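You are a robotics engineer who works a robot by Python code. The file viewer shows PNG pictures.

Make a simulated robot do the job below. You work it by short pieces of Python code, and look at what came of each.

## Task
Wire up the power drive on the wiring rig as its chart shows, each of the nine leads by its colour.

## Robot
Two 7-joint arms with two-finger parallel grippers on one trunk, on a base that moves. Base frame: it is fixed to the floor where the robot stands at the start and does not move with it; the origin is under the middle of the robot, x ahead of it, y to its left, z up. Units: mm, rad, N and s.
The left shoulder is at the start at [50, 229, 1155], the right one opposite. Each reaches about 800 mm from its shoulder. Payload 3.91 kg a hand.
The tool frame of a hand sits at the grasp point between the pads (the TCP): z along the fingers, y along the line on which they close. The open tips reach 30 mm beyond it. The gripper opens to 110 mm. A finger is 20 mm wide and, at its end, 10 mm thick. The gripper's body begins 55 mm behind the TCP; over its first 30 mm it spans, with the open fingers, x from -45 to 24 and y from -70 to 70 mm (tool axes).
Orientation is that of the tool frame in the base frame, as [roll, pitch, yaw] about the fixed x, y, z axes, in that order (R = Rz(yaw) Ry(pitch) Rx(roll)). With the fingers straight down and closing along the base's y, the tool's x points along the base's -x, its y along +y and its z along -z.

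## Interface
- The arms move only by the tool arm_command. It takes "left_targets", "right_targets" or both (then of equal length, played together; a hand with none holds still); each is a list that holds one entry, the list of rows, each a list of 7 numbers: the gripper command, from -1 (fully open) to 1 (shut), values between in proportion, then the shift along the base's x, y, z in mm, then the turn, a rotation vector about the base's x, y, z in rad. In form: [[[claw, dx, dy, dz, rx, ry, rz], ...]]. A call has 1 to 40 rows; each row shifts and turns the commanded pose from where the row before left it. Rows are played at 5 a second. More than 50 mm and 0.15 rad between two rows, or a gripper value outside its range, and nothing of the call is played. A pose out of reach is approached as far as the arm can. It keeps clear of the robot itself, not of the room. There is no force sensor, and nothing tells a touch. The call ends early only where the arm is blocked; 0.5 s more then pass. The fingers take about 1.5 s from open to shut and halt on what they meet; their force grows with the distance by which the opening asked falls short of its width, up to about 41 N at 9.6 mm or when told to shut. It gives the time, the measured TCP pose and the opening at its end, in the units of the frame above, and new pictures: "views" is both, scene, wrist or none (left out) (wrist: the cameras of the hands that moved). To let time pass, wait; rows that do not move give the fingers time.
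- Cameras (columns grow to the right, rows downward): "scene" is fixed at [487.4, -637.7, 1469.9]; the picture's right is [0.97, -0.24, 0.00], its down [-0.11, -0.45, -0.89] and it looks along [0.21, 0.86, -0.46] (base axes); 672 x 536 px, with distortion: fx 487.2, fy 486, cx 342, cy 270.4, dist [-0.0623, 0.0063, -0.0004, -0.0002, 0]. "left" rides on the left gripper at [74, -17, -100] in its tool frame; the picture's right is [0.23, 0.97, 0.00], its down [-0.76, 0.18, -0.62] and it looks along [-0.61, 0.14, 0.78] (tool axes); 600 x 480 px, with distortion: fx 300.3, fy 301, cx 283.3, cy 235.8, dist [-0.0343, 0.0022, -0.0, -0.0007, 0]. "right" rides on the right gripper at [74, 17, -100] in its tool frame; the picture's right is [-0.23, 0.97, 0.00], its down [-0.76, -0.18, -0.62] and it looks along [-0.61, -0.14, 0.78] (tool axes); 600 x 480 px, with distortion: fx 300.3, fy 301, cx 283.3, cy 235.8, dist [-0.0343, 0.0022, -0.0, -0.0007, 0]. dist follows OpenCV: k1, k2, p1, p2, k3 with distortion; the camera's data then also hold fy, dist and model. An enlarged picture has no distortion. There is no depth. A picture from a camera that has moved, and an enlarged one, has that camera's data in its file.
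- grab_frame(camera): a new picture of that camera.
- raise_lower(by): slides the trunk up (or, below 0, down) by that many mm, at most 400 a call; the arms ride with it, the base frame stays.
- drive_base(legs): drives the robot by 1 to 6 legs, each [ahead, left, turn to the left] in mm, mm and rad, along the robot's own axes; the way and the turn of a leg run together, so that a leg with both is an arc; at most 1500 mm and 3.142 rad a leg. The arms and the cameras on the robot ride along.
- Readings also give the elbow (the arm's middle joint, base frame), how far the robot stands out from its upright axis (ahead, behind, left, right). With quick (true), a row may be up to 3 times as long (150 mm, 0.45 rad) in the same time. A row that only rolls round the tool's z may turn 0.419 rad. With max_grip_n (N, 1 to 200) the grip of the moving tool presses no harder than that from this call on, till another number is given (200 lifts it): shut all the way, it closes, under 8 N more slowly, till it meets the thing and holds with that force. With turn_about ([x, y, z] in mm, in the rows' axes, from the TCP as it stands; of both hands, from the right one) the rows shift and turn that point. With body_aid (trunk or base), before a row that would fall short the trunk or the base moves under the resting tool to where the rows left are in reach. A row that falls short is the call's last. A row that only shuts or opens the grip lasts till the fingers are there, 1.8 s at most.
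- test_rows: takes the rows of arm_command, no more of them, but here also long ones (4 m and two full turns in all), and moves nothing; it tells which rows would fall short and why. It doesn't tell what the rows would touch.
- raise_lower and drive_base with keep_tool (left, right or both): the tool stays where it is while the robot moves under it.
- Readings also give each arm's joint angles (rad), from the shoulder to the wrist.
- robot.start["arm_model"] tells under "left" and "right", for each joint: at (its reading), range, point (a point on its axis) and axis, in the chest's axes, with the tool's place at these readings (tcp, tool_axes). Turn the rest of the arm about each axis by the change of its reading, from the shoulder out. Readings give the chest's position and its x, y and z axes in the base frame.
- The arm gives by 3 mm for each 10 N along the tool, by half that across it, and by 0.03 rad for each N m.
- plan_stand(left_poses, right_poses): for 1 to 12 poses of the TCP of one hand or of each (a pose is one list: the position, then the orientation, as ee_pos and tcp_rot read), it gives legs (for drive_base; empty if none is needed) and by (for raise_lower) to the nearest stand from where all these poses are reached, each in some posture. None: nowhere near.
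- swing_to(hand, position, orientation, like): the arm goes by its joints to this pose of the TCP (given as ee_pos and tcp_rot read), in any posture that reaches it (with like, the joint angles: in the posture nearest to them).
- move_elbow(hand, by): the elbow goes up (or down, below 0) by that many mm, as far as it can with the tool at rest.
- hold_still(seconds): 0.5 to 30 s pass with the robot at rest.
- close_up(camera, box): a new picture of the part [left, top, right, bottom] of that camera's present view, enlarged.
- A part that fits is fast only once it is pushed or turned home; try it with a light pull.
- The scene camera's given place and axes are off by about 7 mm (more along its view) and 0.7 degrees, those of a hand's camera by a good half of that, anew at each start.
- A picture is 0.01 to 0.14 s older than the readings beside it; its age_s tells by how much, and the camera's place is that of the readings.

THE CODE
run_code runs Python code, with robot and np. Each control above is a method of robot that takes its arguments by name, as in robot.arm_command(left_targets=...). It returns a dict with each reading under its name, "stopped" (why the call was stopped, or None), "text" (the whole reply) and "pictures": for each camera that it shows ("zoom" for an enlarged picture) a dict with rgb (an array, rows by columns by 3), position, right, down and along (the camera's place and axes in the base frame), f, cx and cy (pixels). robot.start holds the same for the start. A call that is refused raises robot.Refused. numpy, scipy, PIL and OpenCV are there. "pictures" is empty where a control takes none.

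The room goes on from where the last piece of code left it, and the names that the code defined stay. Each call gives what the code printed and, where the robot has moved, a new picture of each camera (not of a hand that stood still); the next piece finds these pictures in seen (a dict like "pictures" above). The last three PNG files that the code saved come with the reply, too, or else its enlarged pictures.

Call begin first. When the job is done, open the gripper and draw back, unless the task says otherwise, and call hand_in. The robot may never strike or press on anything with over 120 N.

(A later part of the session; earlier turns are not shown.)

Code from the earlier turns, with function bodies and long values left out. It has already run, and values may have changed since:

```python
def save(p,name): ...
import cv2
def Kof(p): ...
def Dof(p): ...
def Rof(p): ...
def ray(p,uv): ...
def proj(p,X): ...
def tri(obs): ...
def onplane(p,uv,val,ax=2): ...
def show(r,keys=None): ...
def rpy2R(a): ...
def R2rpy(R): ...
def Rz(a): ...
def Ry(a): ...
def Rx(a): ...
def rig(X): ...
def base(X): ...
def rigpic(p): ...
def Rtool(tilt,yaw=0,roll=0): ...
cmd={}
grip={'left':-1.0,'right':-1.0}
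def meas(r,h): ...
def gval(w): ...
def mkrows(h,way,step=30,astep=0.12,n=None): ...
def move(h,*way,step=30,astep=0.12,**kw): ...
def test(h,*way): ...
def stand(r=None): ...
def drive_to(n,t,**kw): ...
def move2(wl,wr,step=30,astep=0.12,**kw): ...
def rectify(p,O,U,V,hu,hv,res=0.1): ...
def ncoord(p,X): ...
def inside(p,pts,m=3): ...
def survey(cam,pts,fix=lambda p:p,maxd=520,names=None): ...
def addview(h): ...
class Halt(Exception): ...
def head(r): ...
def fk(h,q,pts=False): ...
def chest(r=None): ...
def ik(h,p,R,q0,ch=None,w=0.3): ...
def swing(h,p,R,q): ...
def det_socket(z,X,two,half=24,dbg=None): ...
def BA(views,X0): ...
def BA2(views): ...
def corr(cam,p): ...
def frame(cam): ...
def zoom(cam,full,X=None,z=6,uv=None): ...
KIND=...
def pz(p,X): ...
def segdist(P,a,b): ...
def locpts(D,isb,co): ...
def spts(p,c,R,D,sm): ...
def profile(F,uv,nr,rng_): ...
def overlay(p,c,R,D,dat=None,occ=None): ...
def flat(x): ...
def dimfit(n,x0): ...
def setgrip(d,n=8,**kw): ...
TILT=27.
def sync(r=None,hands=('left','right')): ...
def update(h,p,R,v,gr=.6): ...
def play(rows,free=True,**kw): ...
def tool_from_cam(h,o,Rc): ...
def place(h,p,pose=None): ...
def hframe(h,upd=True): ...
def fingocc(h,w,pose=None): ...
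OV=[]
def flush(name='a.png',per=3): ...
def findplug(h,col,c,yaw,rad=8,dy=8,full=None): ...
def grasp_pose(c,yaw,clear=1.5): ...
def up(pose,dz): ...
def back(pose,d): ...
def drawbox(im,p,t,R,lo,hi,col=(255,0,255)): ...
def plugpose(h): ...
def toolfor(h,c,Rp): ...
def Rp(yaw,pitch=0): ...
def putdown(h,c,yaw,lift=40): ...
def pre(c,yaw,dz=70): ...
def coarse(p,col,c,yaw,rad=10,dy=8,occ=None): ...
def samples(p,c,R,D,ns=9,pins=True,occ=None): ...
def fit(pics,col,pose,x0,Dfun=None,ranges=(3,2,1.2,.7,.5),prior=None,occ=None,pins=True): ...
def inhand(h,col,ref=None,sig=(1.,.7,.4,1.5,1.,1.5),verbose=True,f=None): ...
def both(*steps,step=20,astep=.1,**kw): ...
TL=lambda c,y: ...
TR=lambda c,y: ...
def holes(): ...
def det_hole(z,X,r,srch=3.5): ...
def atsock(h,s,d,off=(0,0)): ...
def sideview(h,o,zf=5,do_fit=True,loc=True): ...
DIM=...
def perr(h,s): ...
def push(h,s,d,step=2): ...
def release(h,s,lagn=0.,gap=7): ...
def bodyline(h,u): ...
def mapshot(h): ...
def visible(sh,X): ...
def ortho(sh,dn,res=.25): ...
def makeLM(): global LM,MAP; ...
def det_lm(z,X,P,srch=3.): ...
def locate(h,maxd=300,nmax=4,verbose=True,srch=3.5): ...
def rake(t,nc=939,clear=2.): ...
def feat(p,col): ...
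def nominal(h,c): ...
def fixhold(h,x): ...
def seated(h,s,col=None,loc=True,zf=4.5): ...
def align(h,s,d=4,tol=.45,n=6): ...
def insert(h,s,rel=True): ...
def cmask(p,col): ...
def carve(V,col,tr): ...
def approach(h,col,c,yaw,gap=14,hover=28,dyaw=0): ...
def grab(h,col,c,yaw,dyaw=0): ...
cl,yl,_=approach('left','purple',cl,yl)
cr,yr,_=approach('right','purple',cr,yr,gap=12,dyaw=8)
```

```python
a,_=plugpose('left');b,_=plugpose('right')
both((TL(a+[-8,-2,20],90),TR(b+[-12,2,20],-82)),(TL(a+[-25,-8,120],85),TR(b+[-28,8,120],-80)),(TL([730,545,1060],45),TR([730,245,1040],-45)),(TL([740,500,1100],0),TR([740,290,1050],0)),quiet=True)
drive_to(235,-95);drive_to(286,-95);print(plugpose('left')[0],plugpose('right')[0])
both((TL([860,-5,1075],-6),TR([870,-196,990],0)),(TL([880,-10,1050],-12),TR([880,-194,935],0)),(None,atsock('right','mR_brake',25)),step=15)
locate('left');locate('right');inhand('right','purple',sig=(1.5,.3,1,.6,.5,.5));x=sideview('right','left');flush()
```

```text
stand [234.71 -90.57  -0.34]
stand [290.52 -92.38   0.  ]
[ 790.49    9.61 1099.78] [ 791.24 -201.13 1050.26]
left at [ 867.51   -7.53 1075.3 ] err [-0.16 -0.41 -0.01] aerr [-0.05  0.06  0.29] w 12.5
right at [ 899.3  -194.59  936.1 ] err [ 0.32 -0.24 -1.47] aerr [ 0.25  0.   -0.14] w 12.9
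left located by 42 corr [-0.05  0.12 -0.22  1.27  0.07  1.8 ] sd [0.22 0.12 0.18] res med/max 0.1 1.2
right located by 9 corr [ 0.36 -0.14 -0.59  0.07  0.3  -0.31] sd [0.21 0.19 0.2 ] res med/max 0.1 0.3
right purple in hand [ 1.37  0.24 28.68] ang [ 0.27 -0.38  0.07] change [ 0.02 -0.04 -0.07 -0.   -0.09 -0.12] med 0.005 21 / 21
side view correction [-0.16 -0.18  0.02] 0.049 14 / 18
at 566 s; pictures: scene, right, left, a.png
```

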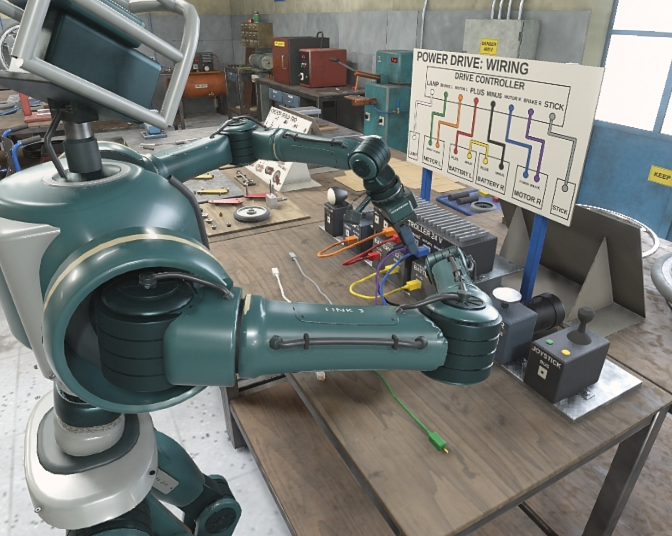

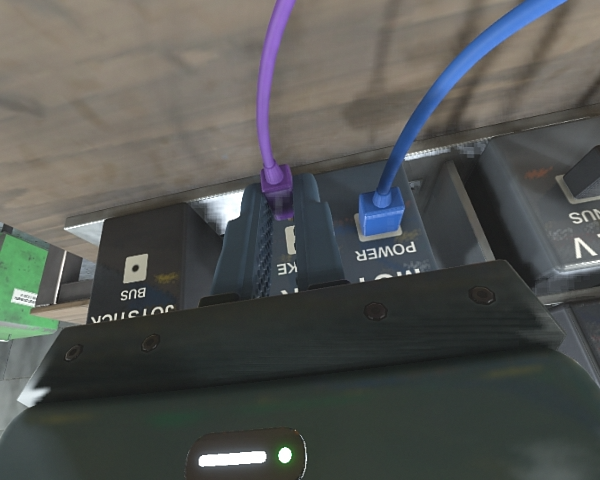

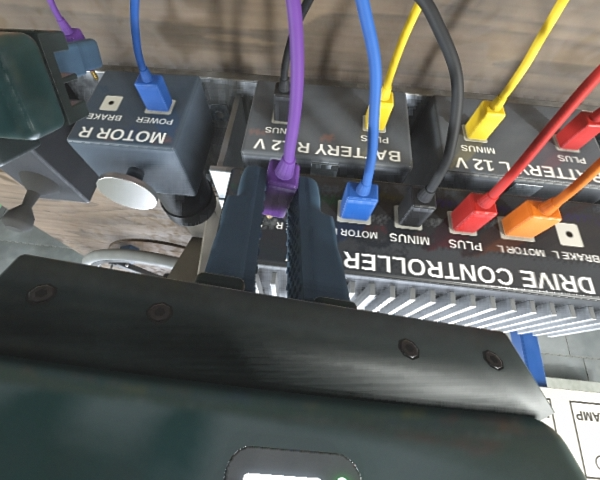

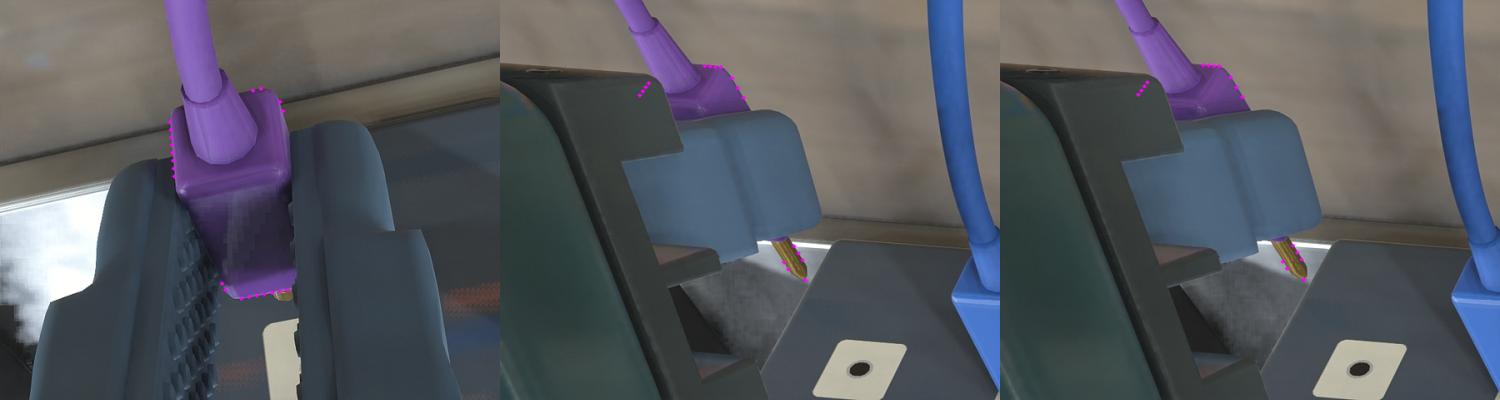

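```python
insert('right','mR_brake')
move('right',([900,-220,1000],Rtool(TILT,0)),([890,-190,1040],Rtool(TILT,30)),step=15,quiet=True)
move('left',TL([890,0,1030],0),atsock('left','c_brakeR',25),step=15)
locate('left');locate('right');inhand('left','purple',sig=(1.5,.3,1,.6,.5,.5));x=sideview('left','right');flush(per=4)
```

```text
align tip [-4.74 -0.53  0.51] ang [-0.31  0.11  0.13]
 push tip [2.74 0.17 0.23] ang [-0.28  0.15  0.13] lag [-0.24  0.69 -0.25]
 push tip [7.6  0.15 0.19] ang [-0.35  0.37  0.16] lag [-1.8  -0.01  0.12]
 push tip [11.72  0.16  0.13] ang [-0.37  0.62  0.13] lag [-1.77  0.04  0.12]
 push tip [13.17  0.16  0.08] ang [-0.35  0.68  0.16] lag [-0.52 -0.02 -0.01]
 push tip [13.64  0.16  0.06] ang [-0.34  0.82  0.16] lag [-1.46 -0.02  0.07]
total lag [-5.79  0.68  0.04]
 push tip [13.53  0.14  0.09] ang [-0.23  0.27  0.24] lag [ 0.83 -0.12 -0.35]
pull: lag 0.8341150412881007
seated mR_brake purple gap -0.23 [-0.02 -0.03  0.03  0.31 -0.04] 0.012 54 / 54
left at [ 898.46    0.69 1033.4 ] err [ 0.49 -0.33  0.68] aerr [-0.01  0.16 -0.34] w 12.5
left located by 42 corr [-0.65 -0.27  0.11  0.13  0.75 -2.02] sd [0.08 0.07 0.08] res med/max 0.1 0.7
right located by 29 corr [ 0.2   0.02  0.29  0.91  0.33 -1.49] sd [0.14 0.15 0.14] res med/max 0.1 0.2
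left purple in hand [ 0.2   0.06 28.28] ang [ 0.35 -0.36  0.27] change [-0.09  0.11 -0.02  0.03 -0.16 -0.04] med 0.007 21 / 21
side view correction [-0.04  0.14 -0.02] 0.075 20 / 21
at 580 s; pictures: scene, right, left, a.png
```

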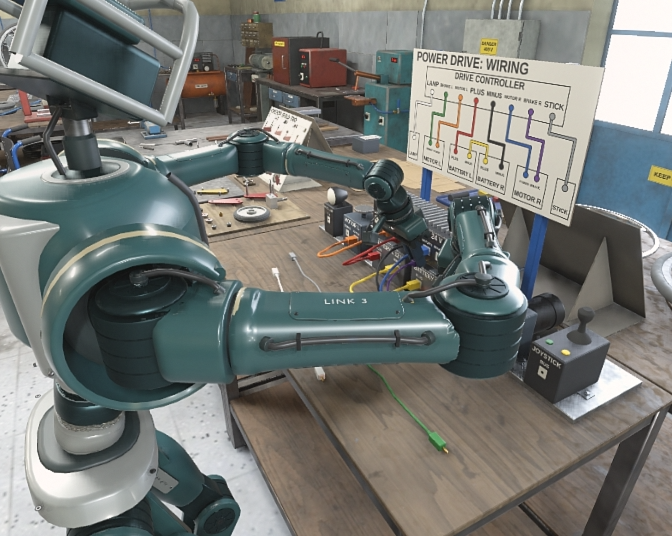

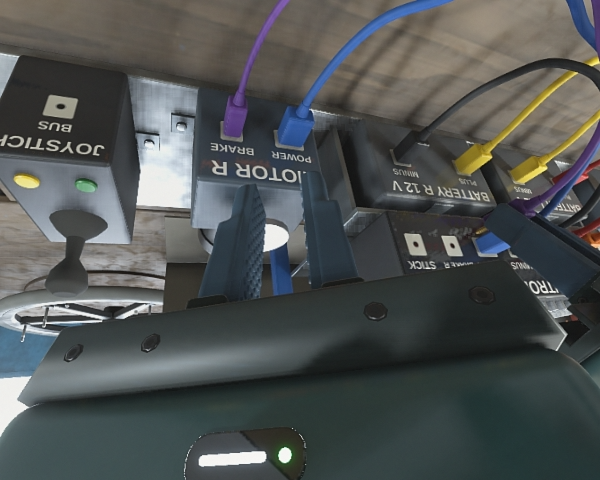

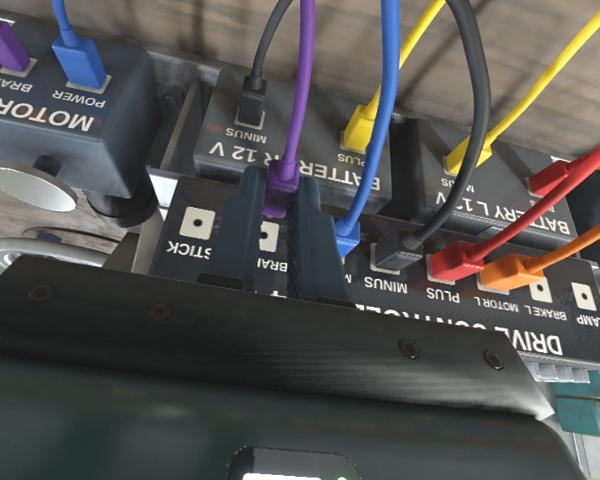

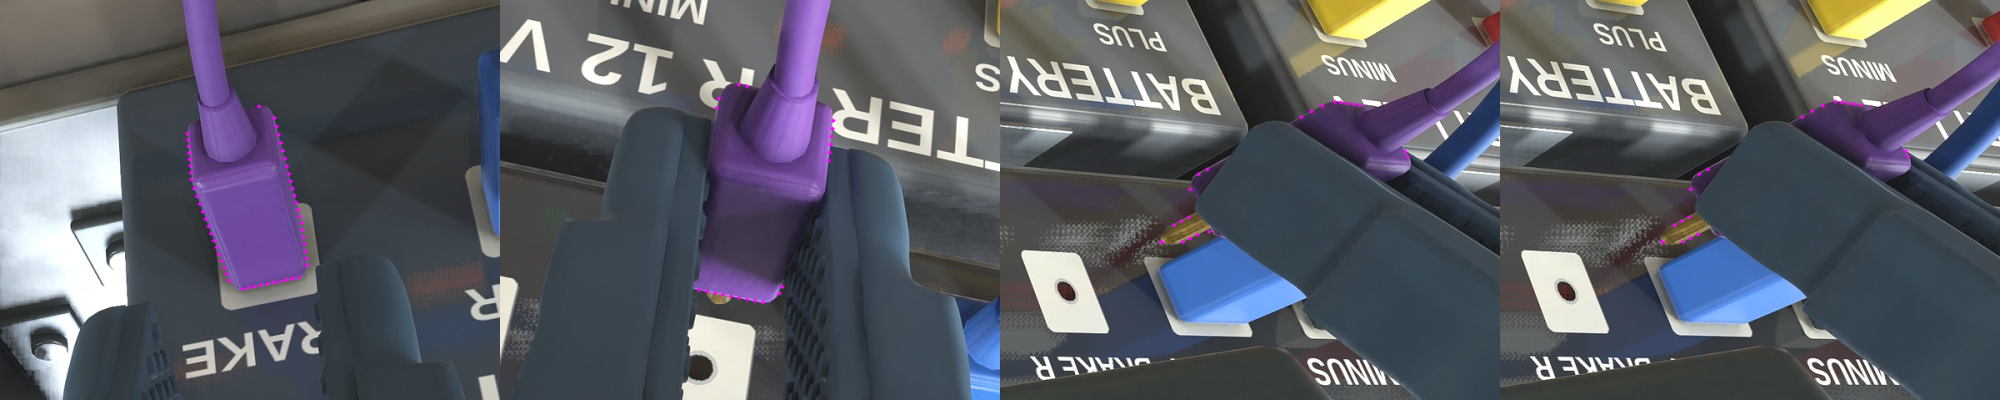

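```python
insert('left','c_brakeR')
both((([830,60,1110],Rtool(TILT,10)),([830,-240,1110],Rtool(TILT,-10))),quiet=True)
drive_to(250,215)
grip['left']=grip['right']=gval(80)
both((([800,430,1110],Rtool(0,0)),([790,0,1110],Rtool(0,0))),quiet=True)
GL=findplug('left','grey',[801,437],84,rad=12)[:2];GR=findplug('right','grey',[759,1],-95,rad=10)[:2];flush()
V=[hframe('right'),frame('scene')]
move('right',([790,-90,1110],Rtool(0,0)),quiet=True);V.append(hframe('right'))
for col,tr in(('blue',(-150,70)),('purple',(-200,30))):
    g=carve(V,col,tr)
    if len(g): print(col,[ (int(t),g[(np.abs(g[:,1]-t)<6)][g[(np.abs(g[:,1]-t)<6)][:,0].argmin()][[0,2]].tolist()) for t in np.arange(tr[0],tr[1],20) if (np.abs(g[:,1]-t)<6).any()])
```

```text
align tip [-3.29  0.45 -0.02] ang [-0.03 -0.07  0.11]
 push tip [2.43 0.17 0.22] ang [-0.01 -0.1   0.13] lag [-0.58 -0.31  0.21]
 push tip [7.24 0.2  0.22] ang [-0.05  0.21  0.02] lag [-2.12  0.13  0.23]
 push tip [9.44 0.16 0.22] ang [0.03 0.53 0.14] lag [-3.66 -0.16  0.22]
 push tip [13.65  0.15  0.11] ang [0.1  0.42 0.18] lag [ 2.17 -0.07 -0.18]
 push tip [13.66  0.16  0.12] ang [0.09 0.53 0.14] lag [-1.95  0.04  0.08]
total lag [-6.15 -0.37  0.56]
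 push tip [13.66  0.18  0.22] ang [-0.03 -0.4   0.13] lag [ 0.79  0.08 -0.55]
pull: lag 0.7900812983140213
seated c_brakeR purple gap 0.08 [ 0.12  0.03 -1.42  0.02 -0.43] 0.063 54 / 54
stand [249.17 216.32   0.23]
left grey plug [801.5  438.61 856.6 ] 84.7 med 0.09 60 / 60
right grey plug [758.9    0.61 856.6 ] -95.6 med 0.084 54 / 54
blue [(-130, [859.0, 907.0]), (-110, [835.0, 919.0]), (-90, [832.0, 910.0]), (-70, [802.0, 928.0]), (-50, [781.0, 1006.0]), (-30, [799.0, 958.0]), (-10, [811.0, 943.0]), (10, [817.0, 970.0]), (30, [841.0, 976.0]), (50, [910.0, 997.0])]
at 597 s; pictures: scene, right, left, a.png
```

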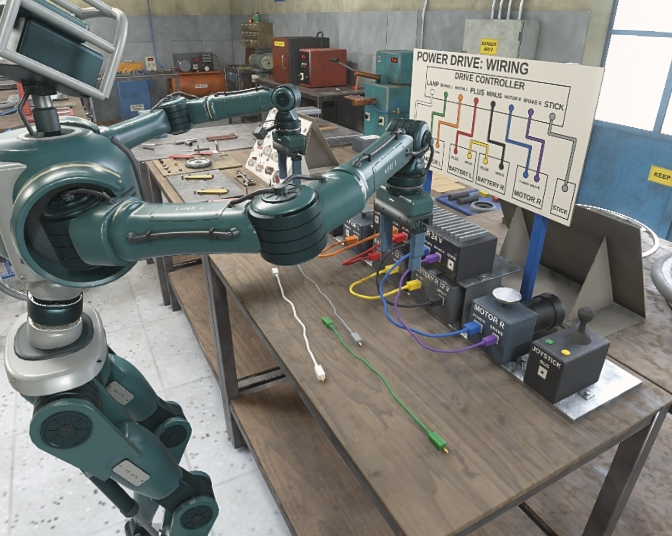

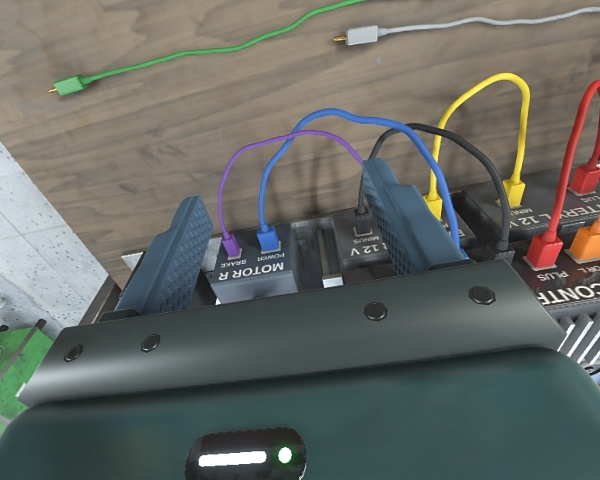

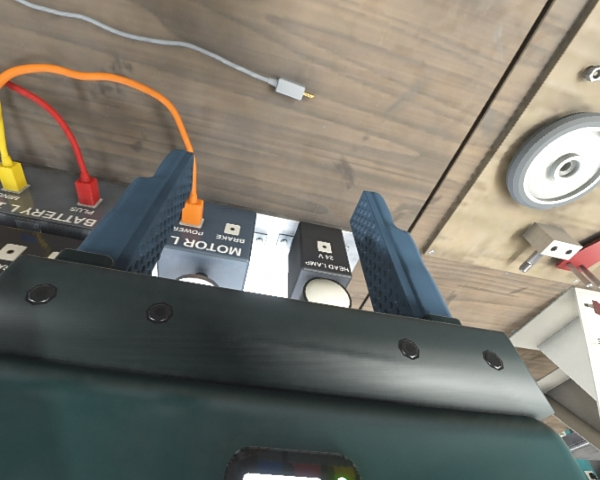

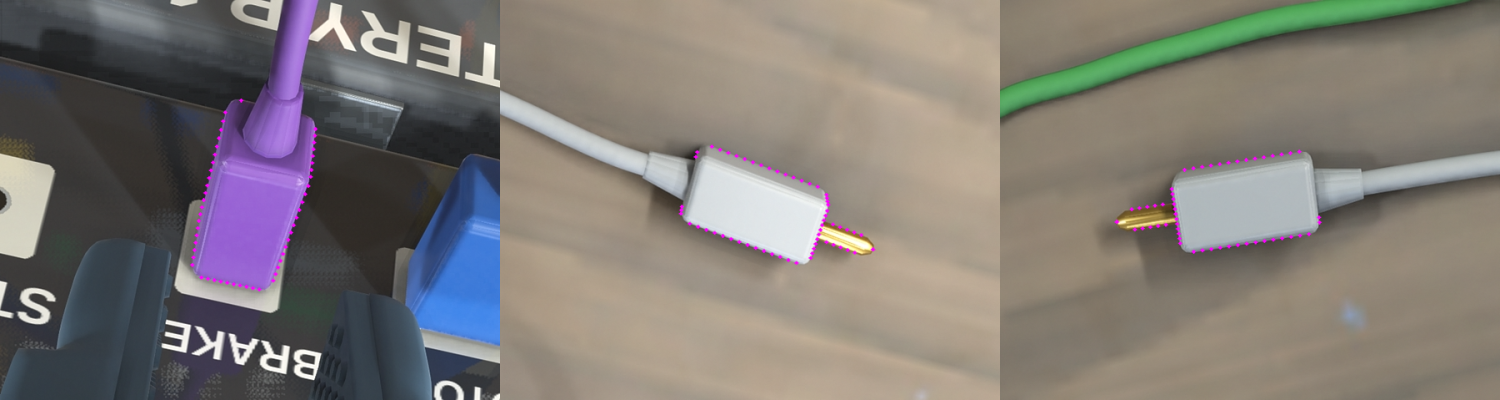

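```python
grip['left']=grip['right']=gval(30)
both((([790,440,1050],Rtool(TILT,65)),([750,10,1090],Rtool(TILT,-50))),quiet=True)
move('left',pre(GL[0],GL[1]-12,80),quiet=True)
c,yaw,_=approach('left','grey',*GL,gap=16,dyaw=-12)
```

```text
left grey plug [800.69 437.69 856.6 ] 84.0 med 0.04 44 / 54
at 603 s; pictures: scene, right, left, 2320_zoom.png
```

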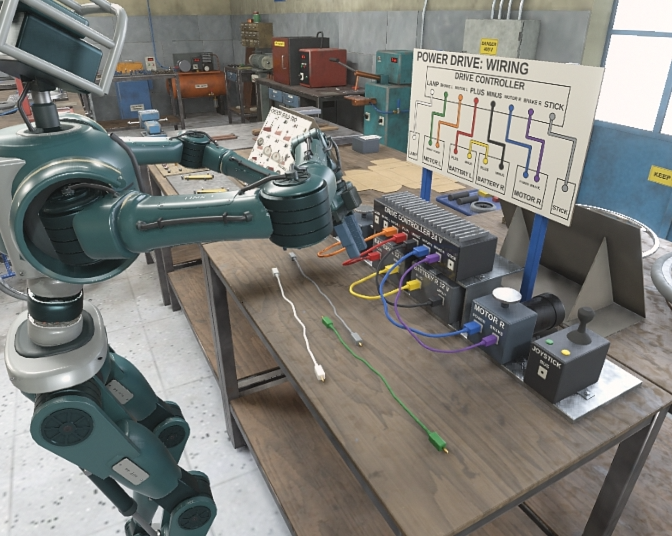

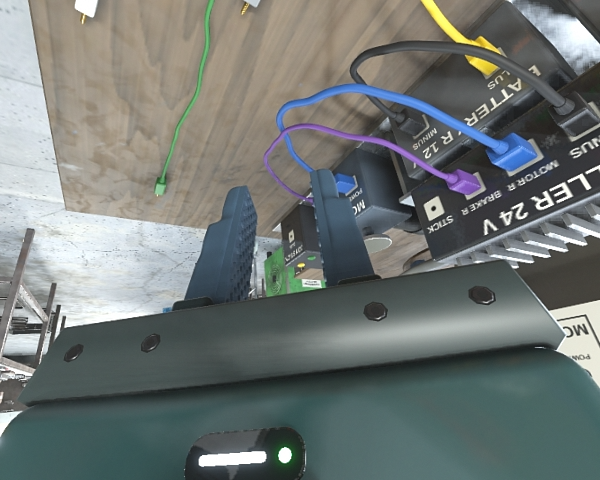

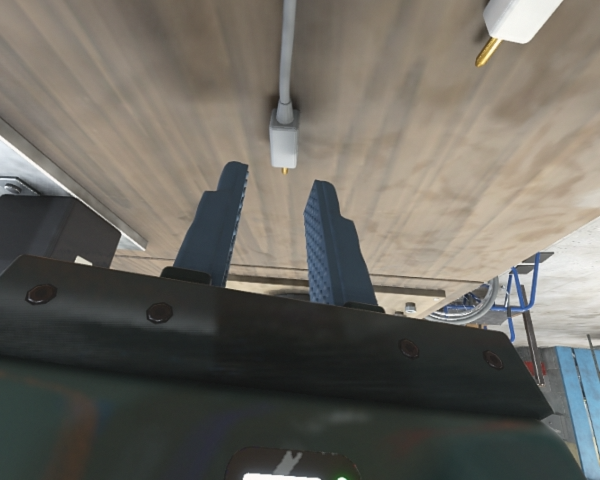

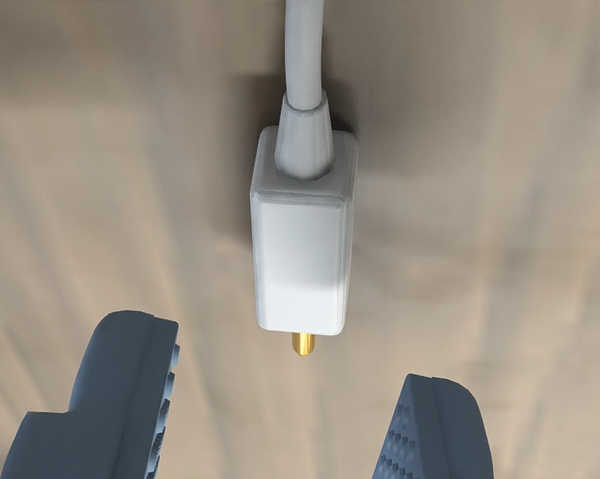

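```python
def feat(p,col):
    key='feat3'+col
    if key not in p:
        a=cv2.GaussianBlur(p['rgb'].astype(np.float32),(0,0),1.0)+12;s=a.sum(2,keepdims=True);g=s/3
        if col=='black': p[key]=np.concatenate([(a-g)/450,g/400],2).astype(np.float32)
        elif col in('grey','white'): p[key]=np.concatenate([2*a/s,g/{'white':900,'grey':1500}[col]],2).astype(np.float32)
        else: p[key]=np.concatenate([a/s,.03*np.log(s)],2).astype(np.float32)
    return p[key]
OV.clear();c,yaw,_=findplug('left','grey',c,yaw,rad=3,dy=2)
grab('left','grey',c,yaw,dyaw=-12)
a,_=plugpose('left')
move('left',TL(a+[-8,12,6],72),TL(a+[-15,26,14],76),step=8,quiet=True)
move('right',pre([758,25],-84,100),quiet=True)
c,yaw,_=findplug('right','grey',[759,25],-94,rad=12);flush()
```

```text
left grey plug [800.64 437.97 856.6 ] 84.2 med 0.052 43 / 54
left grey plug [800.8 440.3 856.6] 84.3 med 0.039 39 / 55
left grey plug [800.86 441.52 856.6 ] 84.5 med 0.047 40 / 57
before closing, in tool [ 0.61  0.6  28.96]
width 12.9
left grey in hand [ 2.17  0.06 27.27] ang [ 0.17 -0.41  0.43] change [-2.17 -0.02  0.8  -0.13 -0.41 -0.07] med 0.008 23 / 23
right grey plug [762.95  26.76 856.6 ] -90.0 med 0.004 60 / 60
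at 614 s; pictures: scene, right, left, a.png
```

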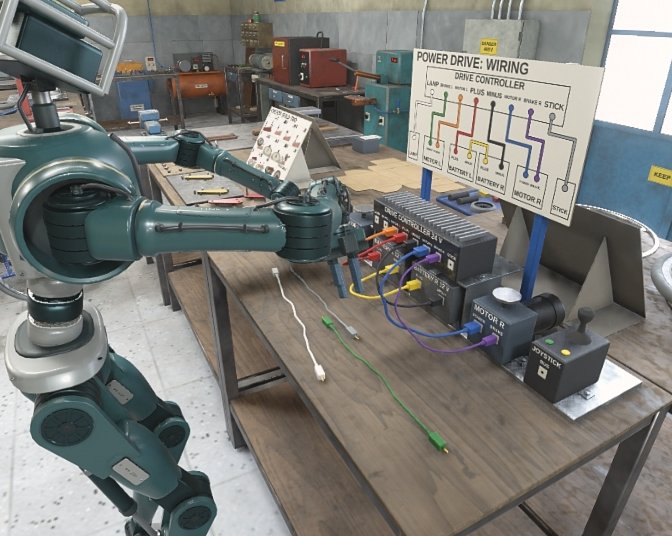

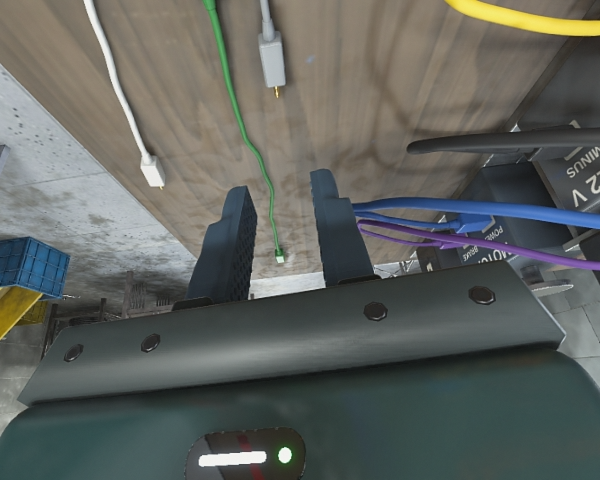

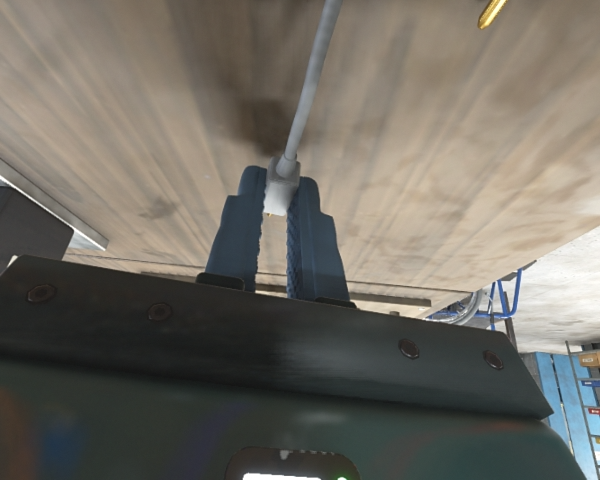

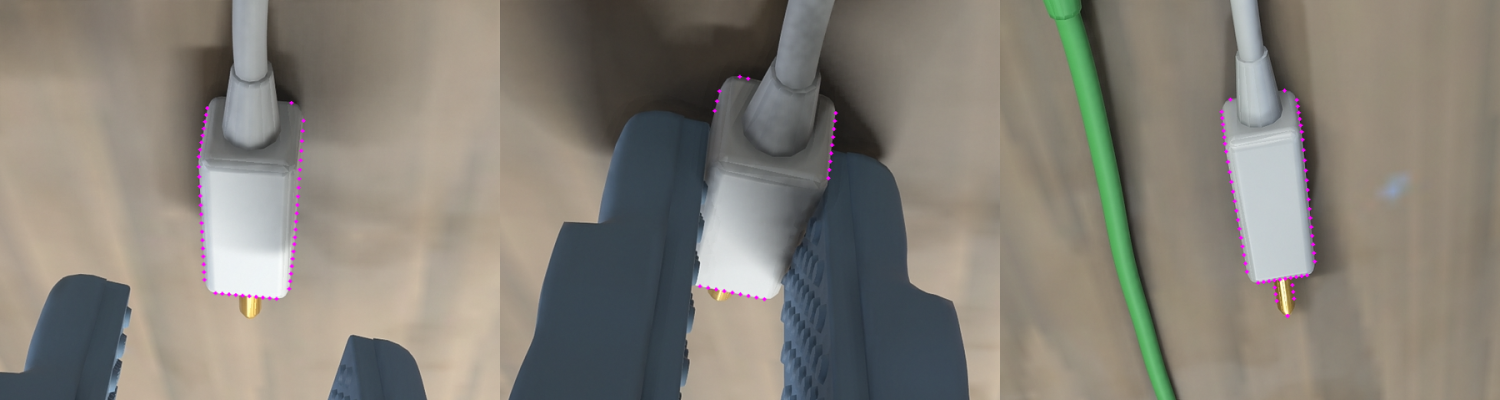

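```python
c,yaw,_=approach('right','grey',c,yaw,gap=11,dyaw=8);OV.clear()
grab('right','grey',c,yaw,dyaw=8)
a,_=plugpose('left');b,_=plugpose('right')
both((TL(a+[-10,-3,20],76),TR(b+[-12,2,20],-82)),(TL([755,450,990],76),TR([730,42,980],-80)),(TL([740,405,1070],45),TR([735,70,1050],-45)),(TL([750,365,1100],0),TR([750,95,1050],0)),quiet=True)
for h in('left','right'): inhand(h,'grey',sig=(1.5,.3,1,.6,.5,.5))
drive_to(245,-180);drive_to(286,-180);print(plugpose('left')[0],plugpose('right')[0])
both((TL([850,-55,1080],-10),TR([865,-314,990],0)),(TL([875,-85,1045],-20),TR([880,-314,935],0)),(None,atsock('right','joy',25)),step=15)
locate('left');locate('right');inhand('right','grey',sig=(1.5,.3,1,.6,.5,.5));x=sideview('right','left');flush()
```

```text
right grey plug [762.82  24.71 856.6 ] -89.9 med 0.013 54 / 55
right grey plug [763.07  26.62 856.6 ] -89.8 med 0.059 56 / 56
right grey plug [763.43  27.65 856.6 ] -89.5 med 0.119 55 / 58
before closing, in tool [ 2.68  0.64 28.25]
width 13.0
right grey in hand [ 2.25  0.29 29.04] ang [ 0.43 -0.12  0.  ] change [ 0.75  0.09 -0.52 -0.07 -0.12 -0.15] med 0.016 22 / 22
left grey in hand [ 2.69 -0.17 26.43] ang [-0.39 -0.48  0.52] change [-0.84 -0.22  0.52 -0.56 -0.06  0.09] med 0.056 22 / 23
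right grey in hand [ 2.2   0.25 29.2 ] ang [ 0.36 -0.21 -0.12] change [ 0.11 -0.04 -0.12 -0.07 -0.09 -0.12] med 0.008 22 / 22
stand [ 238.73 -180.11   -0.05]
stand [ 290.08 -179.59   -0.05]
[ 791.59  -31.23 1099.37] [ 793.12 -301.5  1051.08]
left at [ 865.32  -81.14 1069.8 ] err [-0.88  0.57 -0.05] aerr [ 0.12 -0.11  0.07] w 12.9
right at [ 899.21 -313.97  937.6 ] err [-0.22  0.36 -0.86] aerr [ 0.07 -0.02  0.12] w 13.0
left located by 47 corr [ 0.4   0.26 -0.42  0.94 -0.54  0.36] sd [0.14 0.11 0.12] res med/max 0.1 0.4
right located by 6 corr [ 0.39 -0.43 -0.61 -0.79  0.34 -1.05] sd [0.63 0.28 0.38] res med/max 0.1 0.2
right grey in hand [ 1.95  0.15 29.4 ] ang [ 0.44 -0.07 -0.11] change [ 0.32 -0.1  -0.06  0.08  0.14  0.01] med 0.002 21 / 22
side view correction [ 0.17 -0.24 -0.34] 0.079 24 / 24
at 634 s; pictures: scene, right, left, a.png
```

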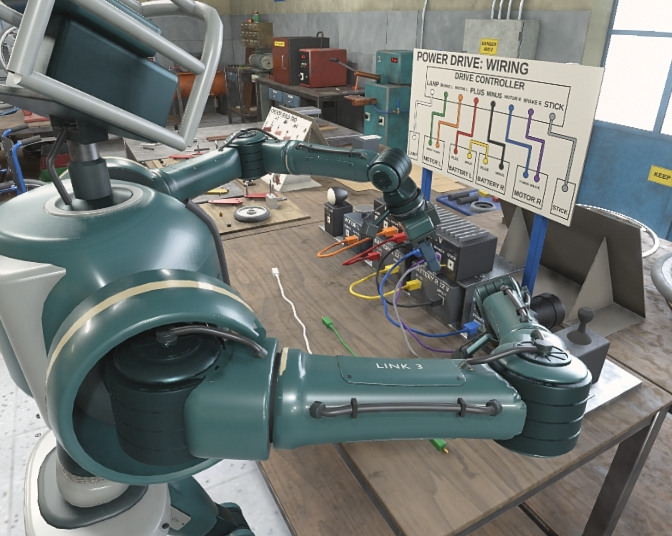

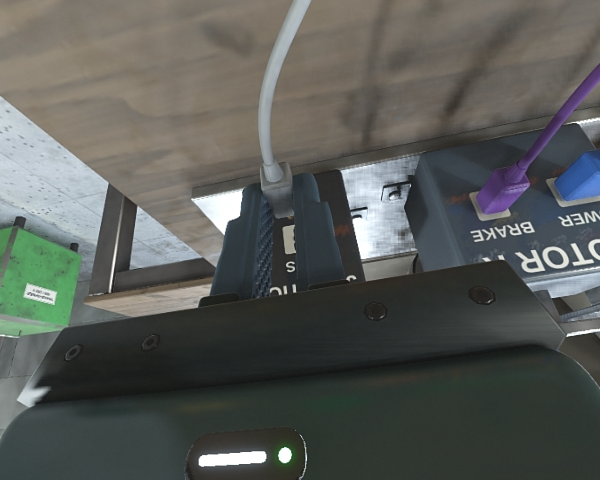

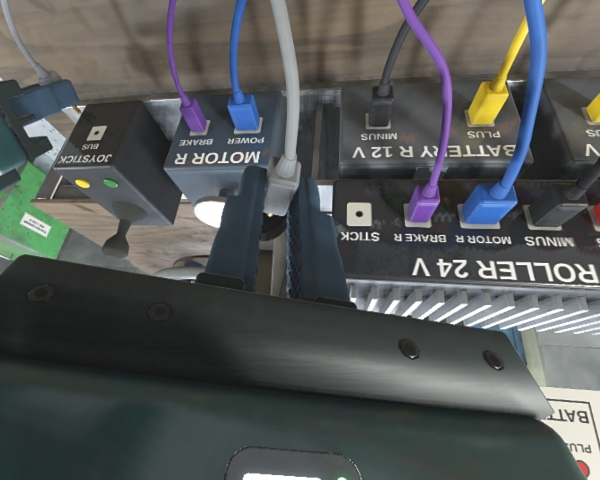

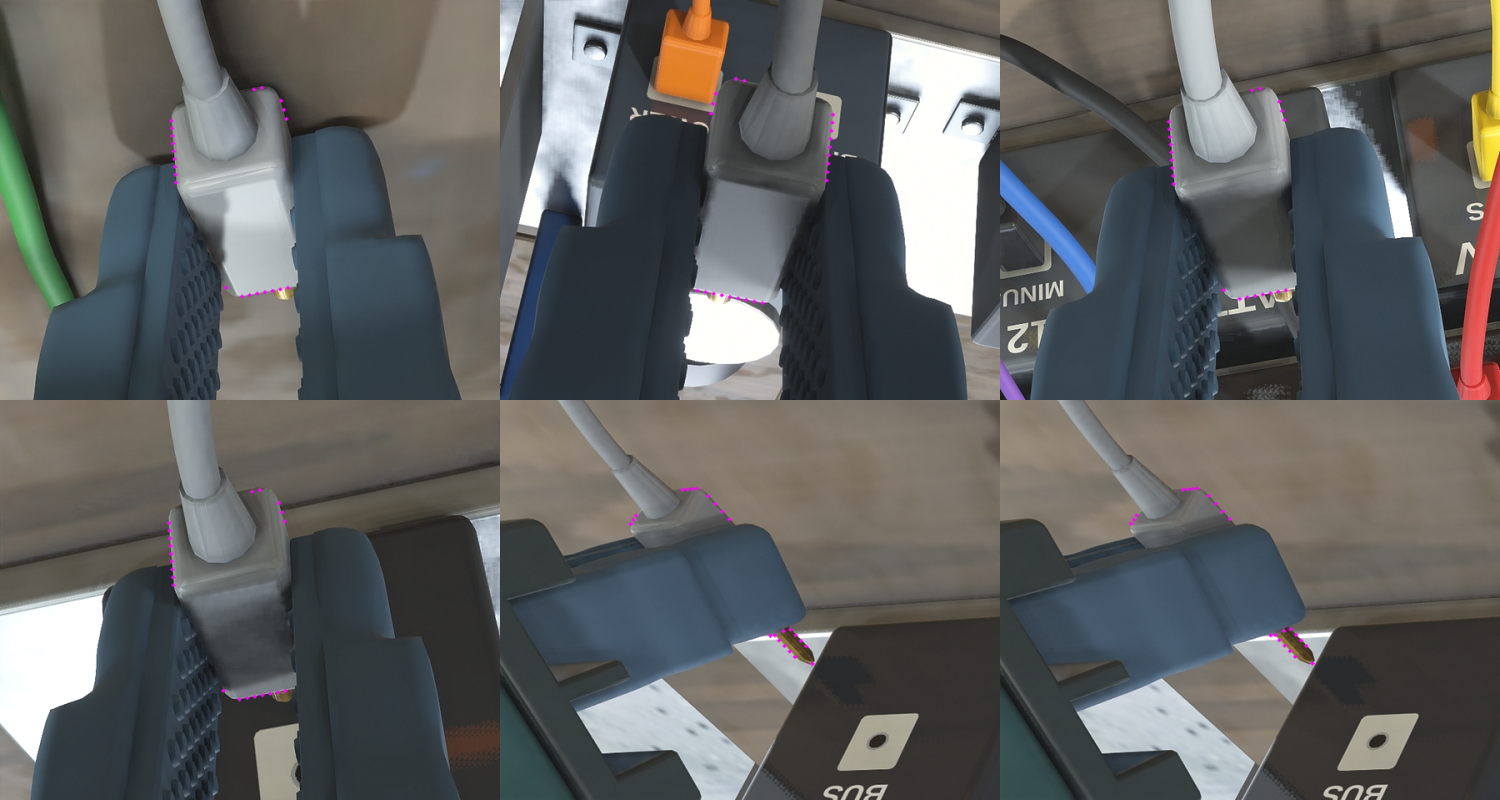

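```python
fixhold('right',[.1,-.1,-.2])
e=align('right','joy',tol=.6);locate('right');locate('left');x=sideview('right','left',zf=6);print(perr('right','joy')[0]+x);flush()
```

```text
align tip [-3.18  0.74  0.66] ang [0.1  0.16 0.13]
 align tip [-3.6   0.17  0.45] ang [0.1  0.1  0.13]
right located by 10 corr [ 0.11 -0.05  0.02  0.53  0.42  0.02] sd [0.29 0.16 0.2 ] res med/max 0.2 0.7
left located by 48 corr [ 0.07  0.08 -0.08  0.72 -0.02  0.28] sd [0.13 0.11 0.12] res med/max 0.1 0.6
side view correction [-0.26 -0.16  0.16] 0.078 19 / 19
[-3.78  0.02  0.56]
at 636 s; pictures: scene, right, a.png
```

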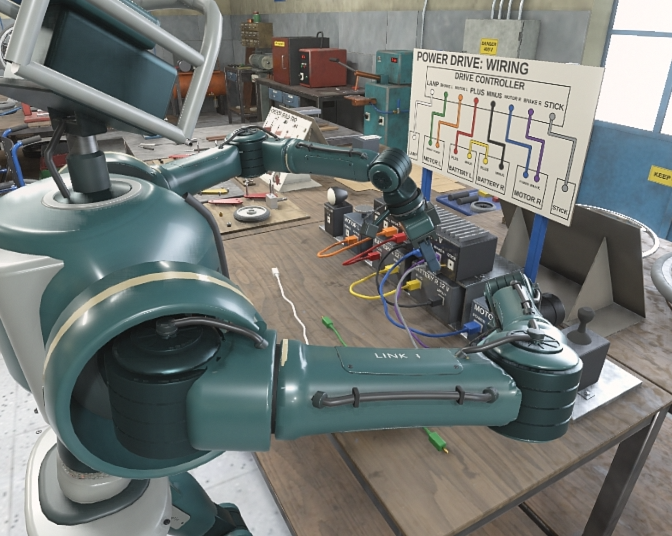

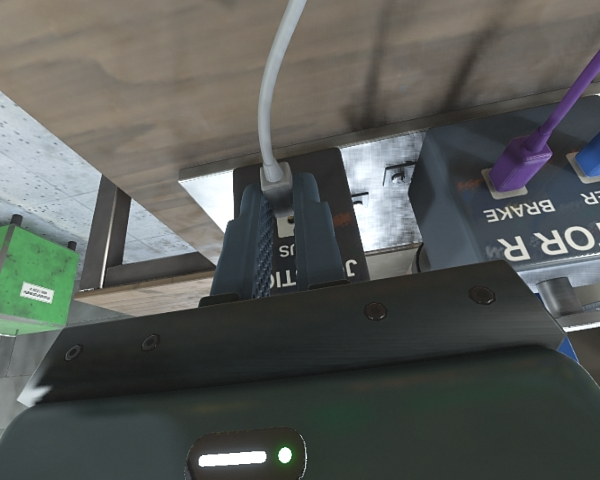

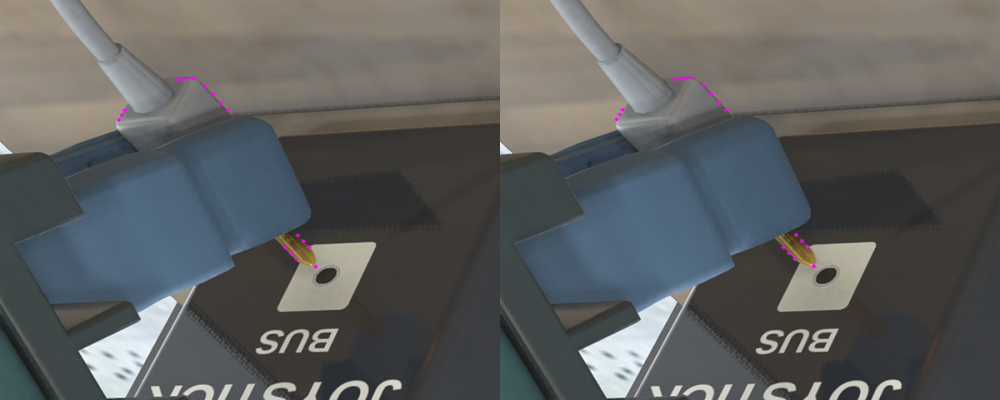

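```python
insert('right','joy')
move('right',([895,-320,1030],Rtool(TILT,0)),([885,-240,1055],Rtool(TILT,32)),step=15,quiet=True)
move('left',TL([885,-45,1030],0),atsock('left','c_stick',25),step=15)
locate('left');locate('right');inhand('left','grey',sig=(1.5,.3,1,.6,.5,.5));x=sideview('left','right');flush(per=4)
```

```text
align tip [-4.21  0.3  -0.54] ang [-0.12 -0.18 -0.23]
 push tip [ 2.16 -0.   -0.57] ang [-0.12 -0.18 -0.31] lag [-0.84 -0.25 -0.04]
 push tip [ 8.11 -0.1  -0.18] ang [-0.16 -0.   -0.37] lag [-1.31 -0.03  0.51]
 push tip [12.19 -0.13 -0.24] ang [-0.22  0.24 -0.41] lag [-1.8   0.03  0.11]
 push tip [14.09 -0.16 -0.23] ang [-0.23  0.39 -0.4 ] lag [-0.03 -0.03  0.11]
 push tip [14.12 -0.15 -0.23] ang [-0.27  0.43 -0.43] lag [-1.94  0.05  0.03]
total lag [-5.93 -0.24  0.73]
 push tip [13.92 -0.16 -0.16] ang [-0.16  0.01 -0.42] lag [ 0.8  -0.07 -0.23]
pull: lag 0.7994674265463573
seated joy grey gap -0.18 [ 0.13 -0.05 -0.35  0.24 -0.41] 0.004 54 / 54
left at [ 900.42  -40.6  1033.2 ] err [-0.82  0.54  0.95] aerr [ 0.05 -0.07 -0.08] w 12.9
left located by 45 corr [-0.11 -0.4   0.48  0.67 -1.35  0.4 ] sd [0.08 0.09 0.08] res med/max 0.1 0.4
right located by 24 corr [-0.13 -0.59  0.15 -1.16  0.04 -1.38] sd [0.32 0.31 0.23] res med/max 0.1 0.5
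left grey in hand [ 2.48  0.02 26.8 ] ang [-0.21 -0.51  0.42] change [ 0.36  0.19 -0.24  0.19 -0.03 -0.1 ] med 0.004 22 / 23
side view correction [ 0.33  0.01 -0.47] 0.077 18 / 18
at 649 s; pictures: scene, right, left, a.png
```

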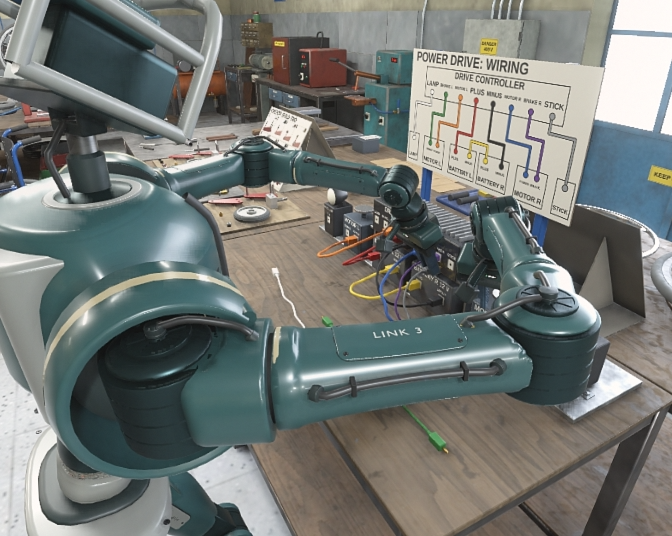

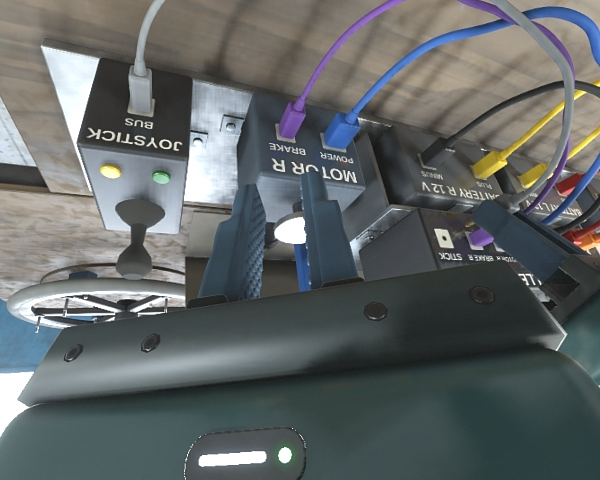

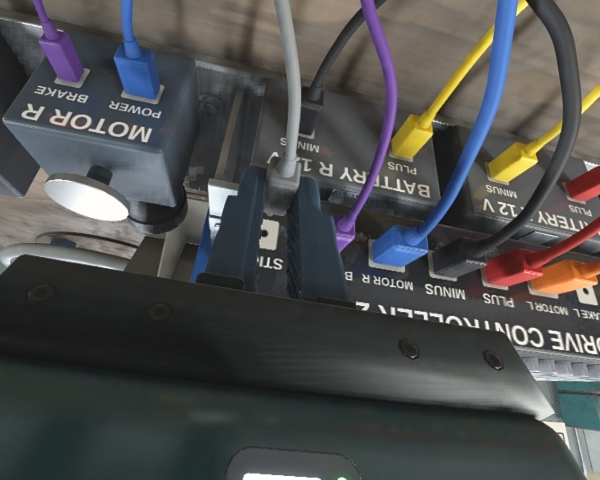

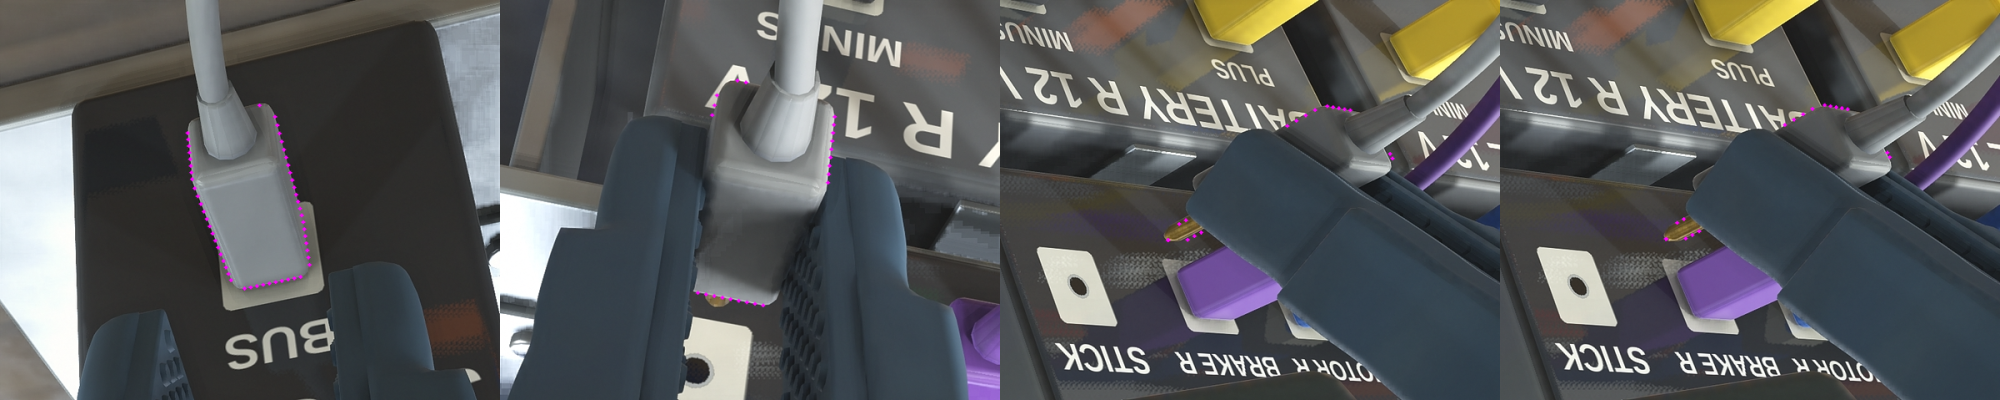

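```python
fixhold('left',[.25,0,-.3])
insert('left','c_stick')
both((([830,10,1110],Rtool(TILT,10)),([830,-320,1110],Rtool(TILT,-10))),quiet=True)
drive_to(215,-116)
grip['left']=grip['right']=gval(28)
both((([725,80,1060],Rtool(TILT,60)),([725,-310,1060],Rtool(TILT,-60))),(pre([731,86],88,90),pre([730,-316],-88,90)),quiet=True)
cl,yl,_=findplug('left','green',[731,86],90,rad=12);cr,yr,_=findplug('right','green',[730,-316],-90,rad=12);flush()
```

```text
align tip [-3.7  -0.18 -0.77] ang [-0.26  0.08 -0.19]
 align tip [-3.2   0.33  0.06] ang [-0.26  0.09 -0.17]
 push tip [2.3  0.23 0.41] ang [ 0.19 -0.12 -0.04] lag [-0.79 -0.38  0.22]
 push tip [7.1  0.2  0.41] ang [ 0.24  0.02 -0.1 ] lag [-2.34 -0.01  0.09]
 push tip [12.54  0.16  0.34] ang [ 0.22  0.34 -0.1 ] lag [-0.42 -0.03  0.15]
 push tip [13.2   0.16  0.32] ang [ 0.19  0.38 -0.14] lag [-1.32  0.04  0.  ]
 push tip [13.22  0.16  0.29] ang [ 0.22  0.51 -0.04] lag [-1.92 -0.07  0.06]
total lag [-6.79 -0.46  0.52]
 push tip [13.26  0.19  0.36] ang [ 0.2  -0.25 -0.07] lag [ 0.9   0.05 -0.43]
pull: lag 0.9026491053026575
seated c_stick grey gap 0.00 [ 0.21  0.04  0.07 -0.29 -0.48] 0.003 54 / 54
stand [ 208.18 -114.45   -0.05]
left green plug [733.2   87.96 856.6 ] 90.0 med 0.075 58 / 58
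right green plug [ 731.21 -313.    856.6 ] -90.6 med 0.01 59 / 59
at 666 s; pictures: scene, right, left, a.png
```

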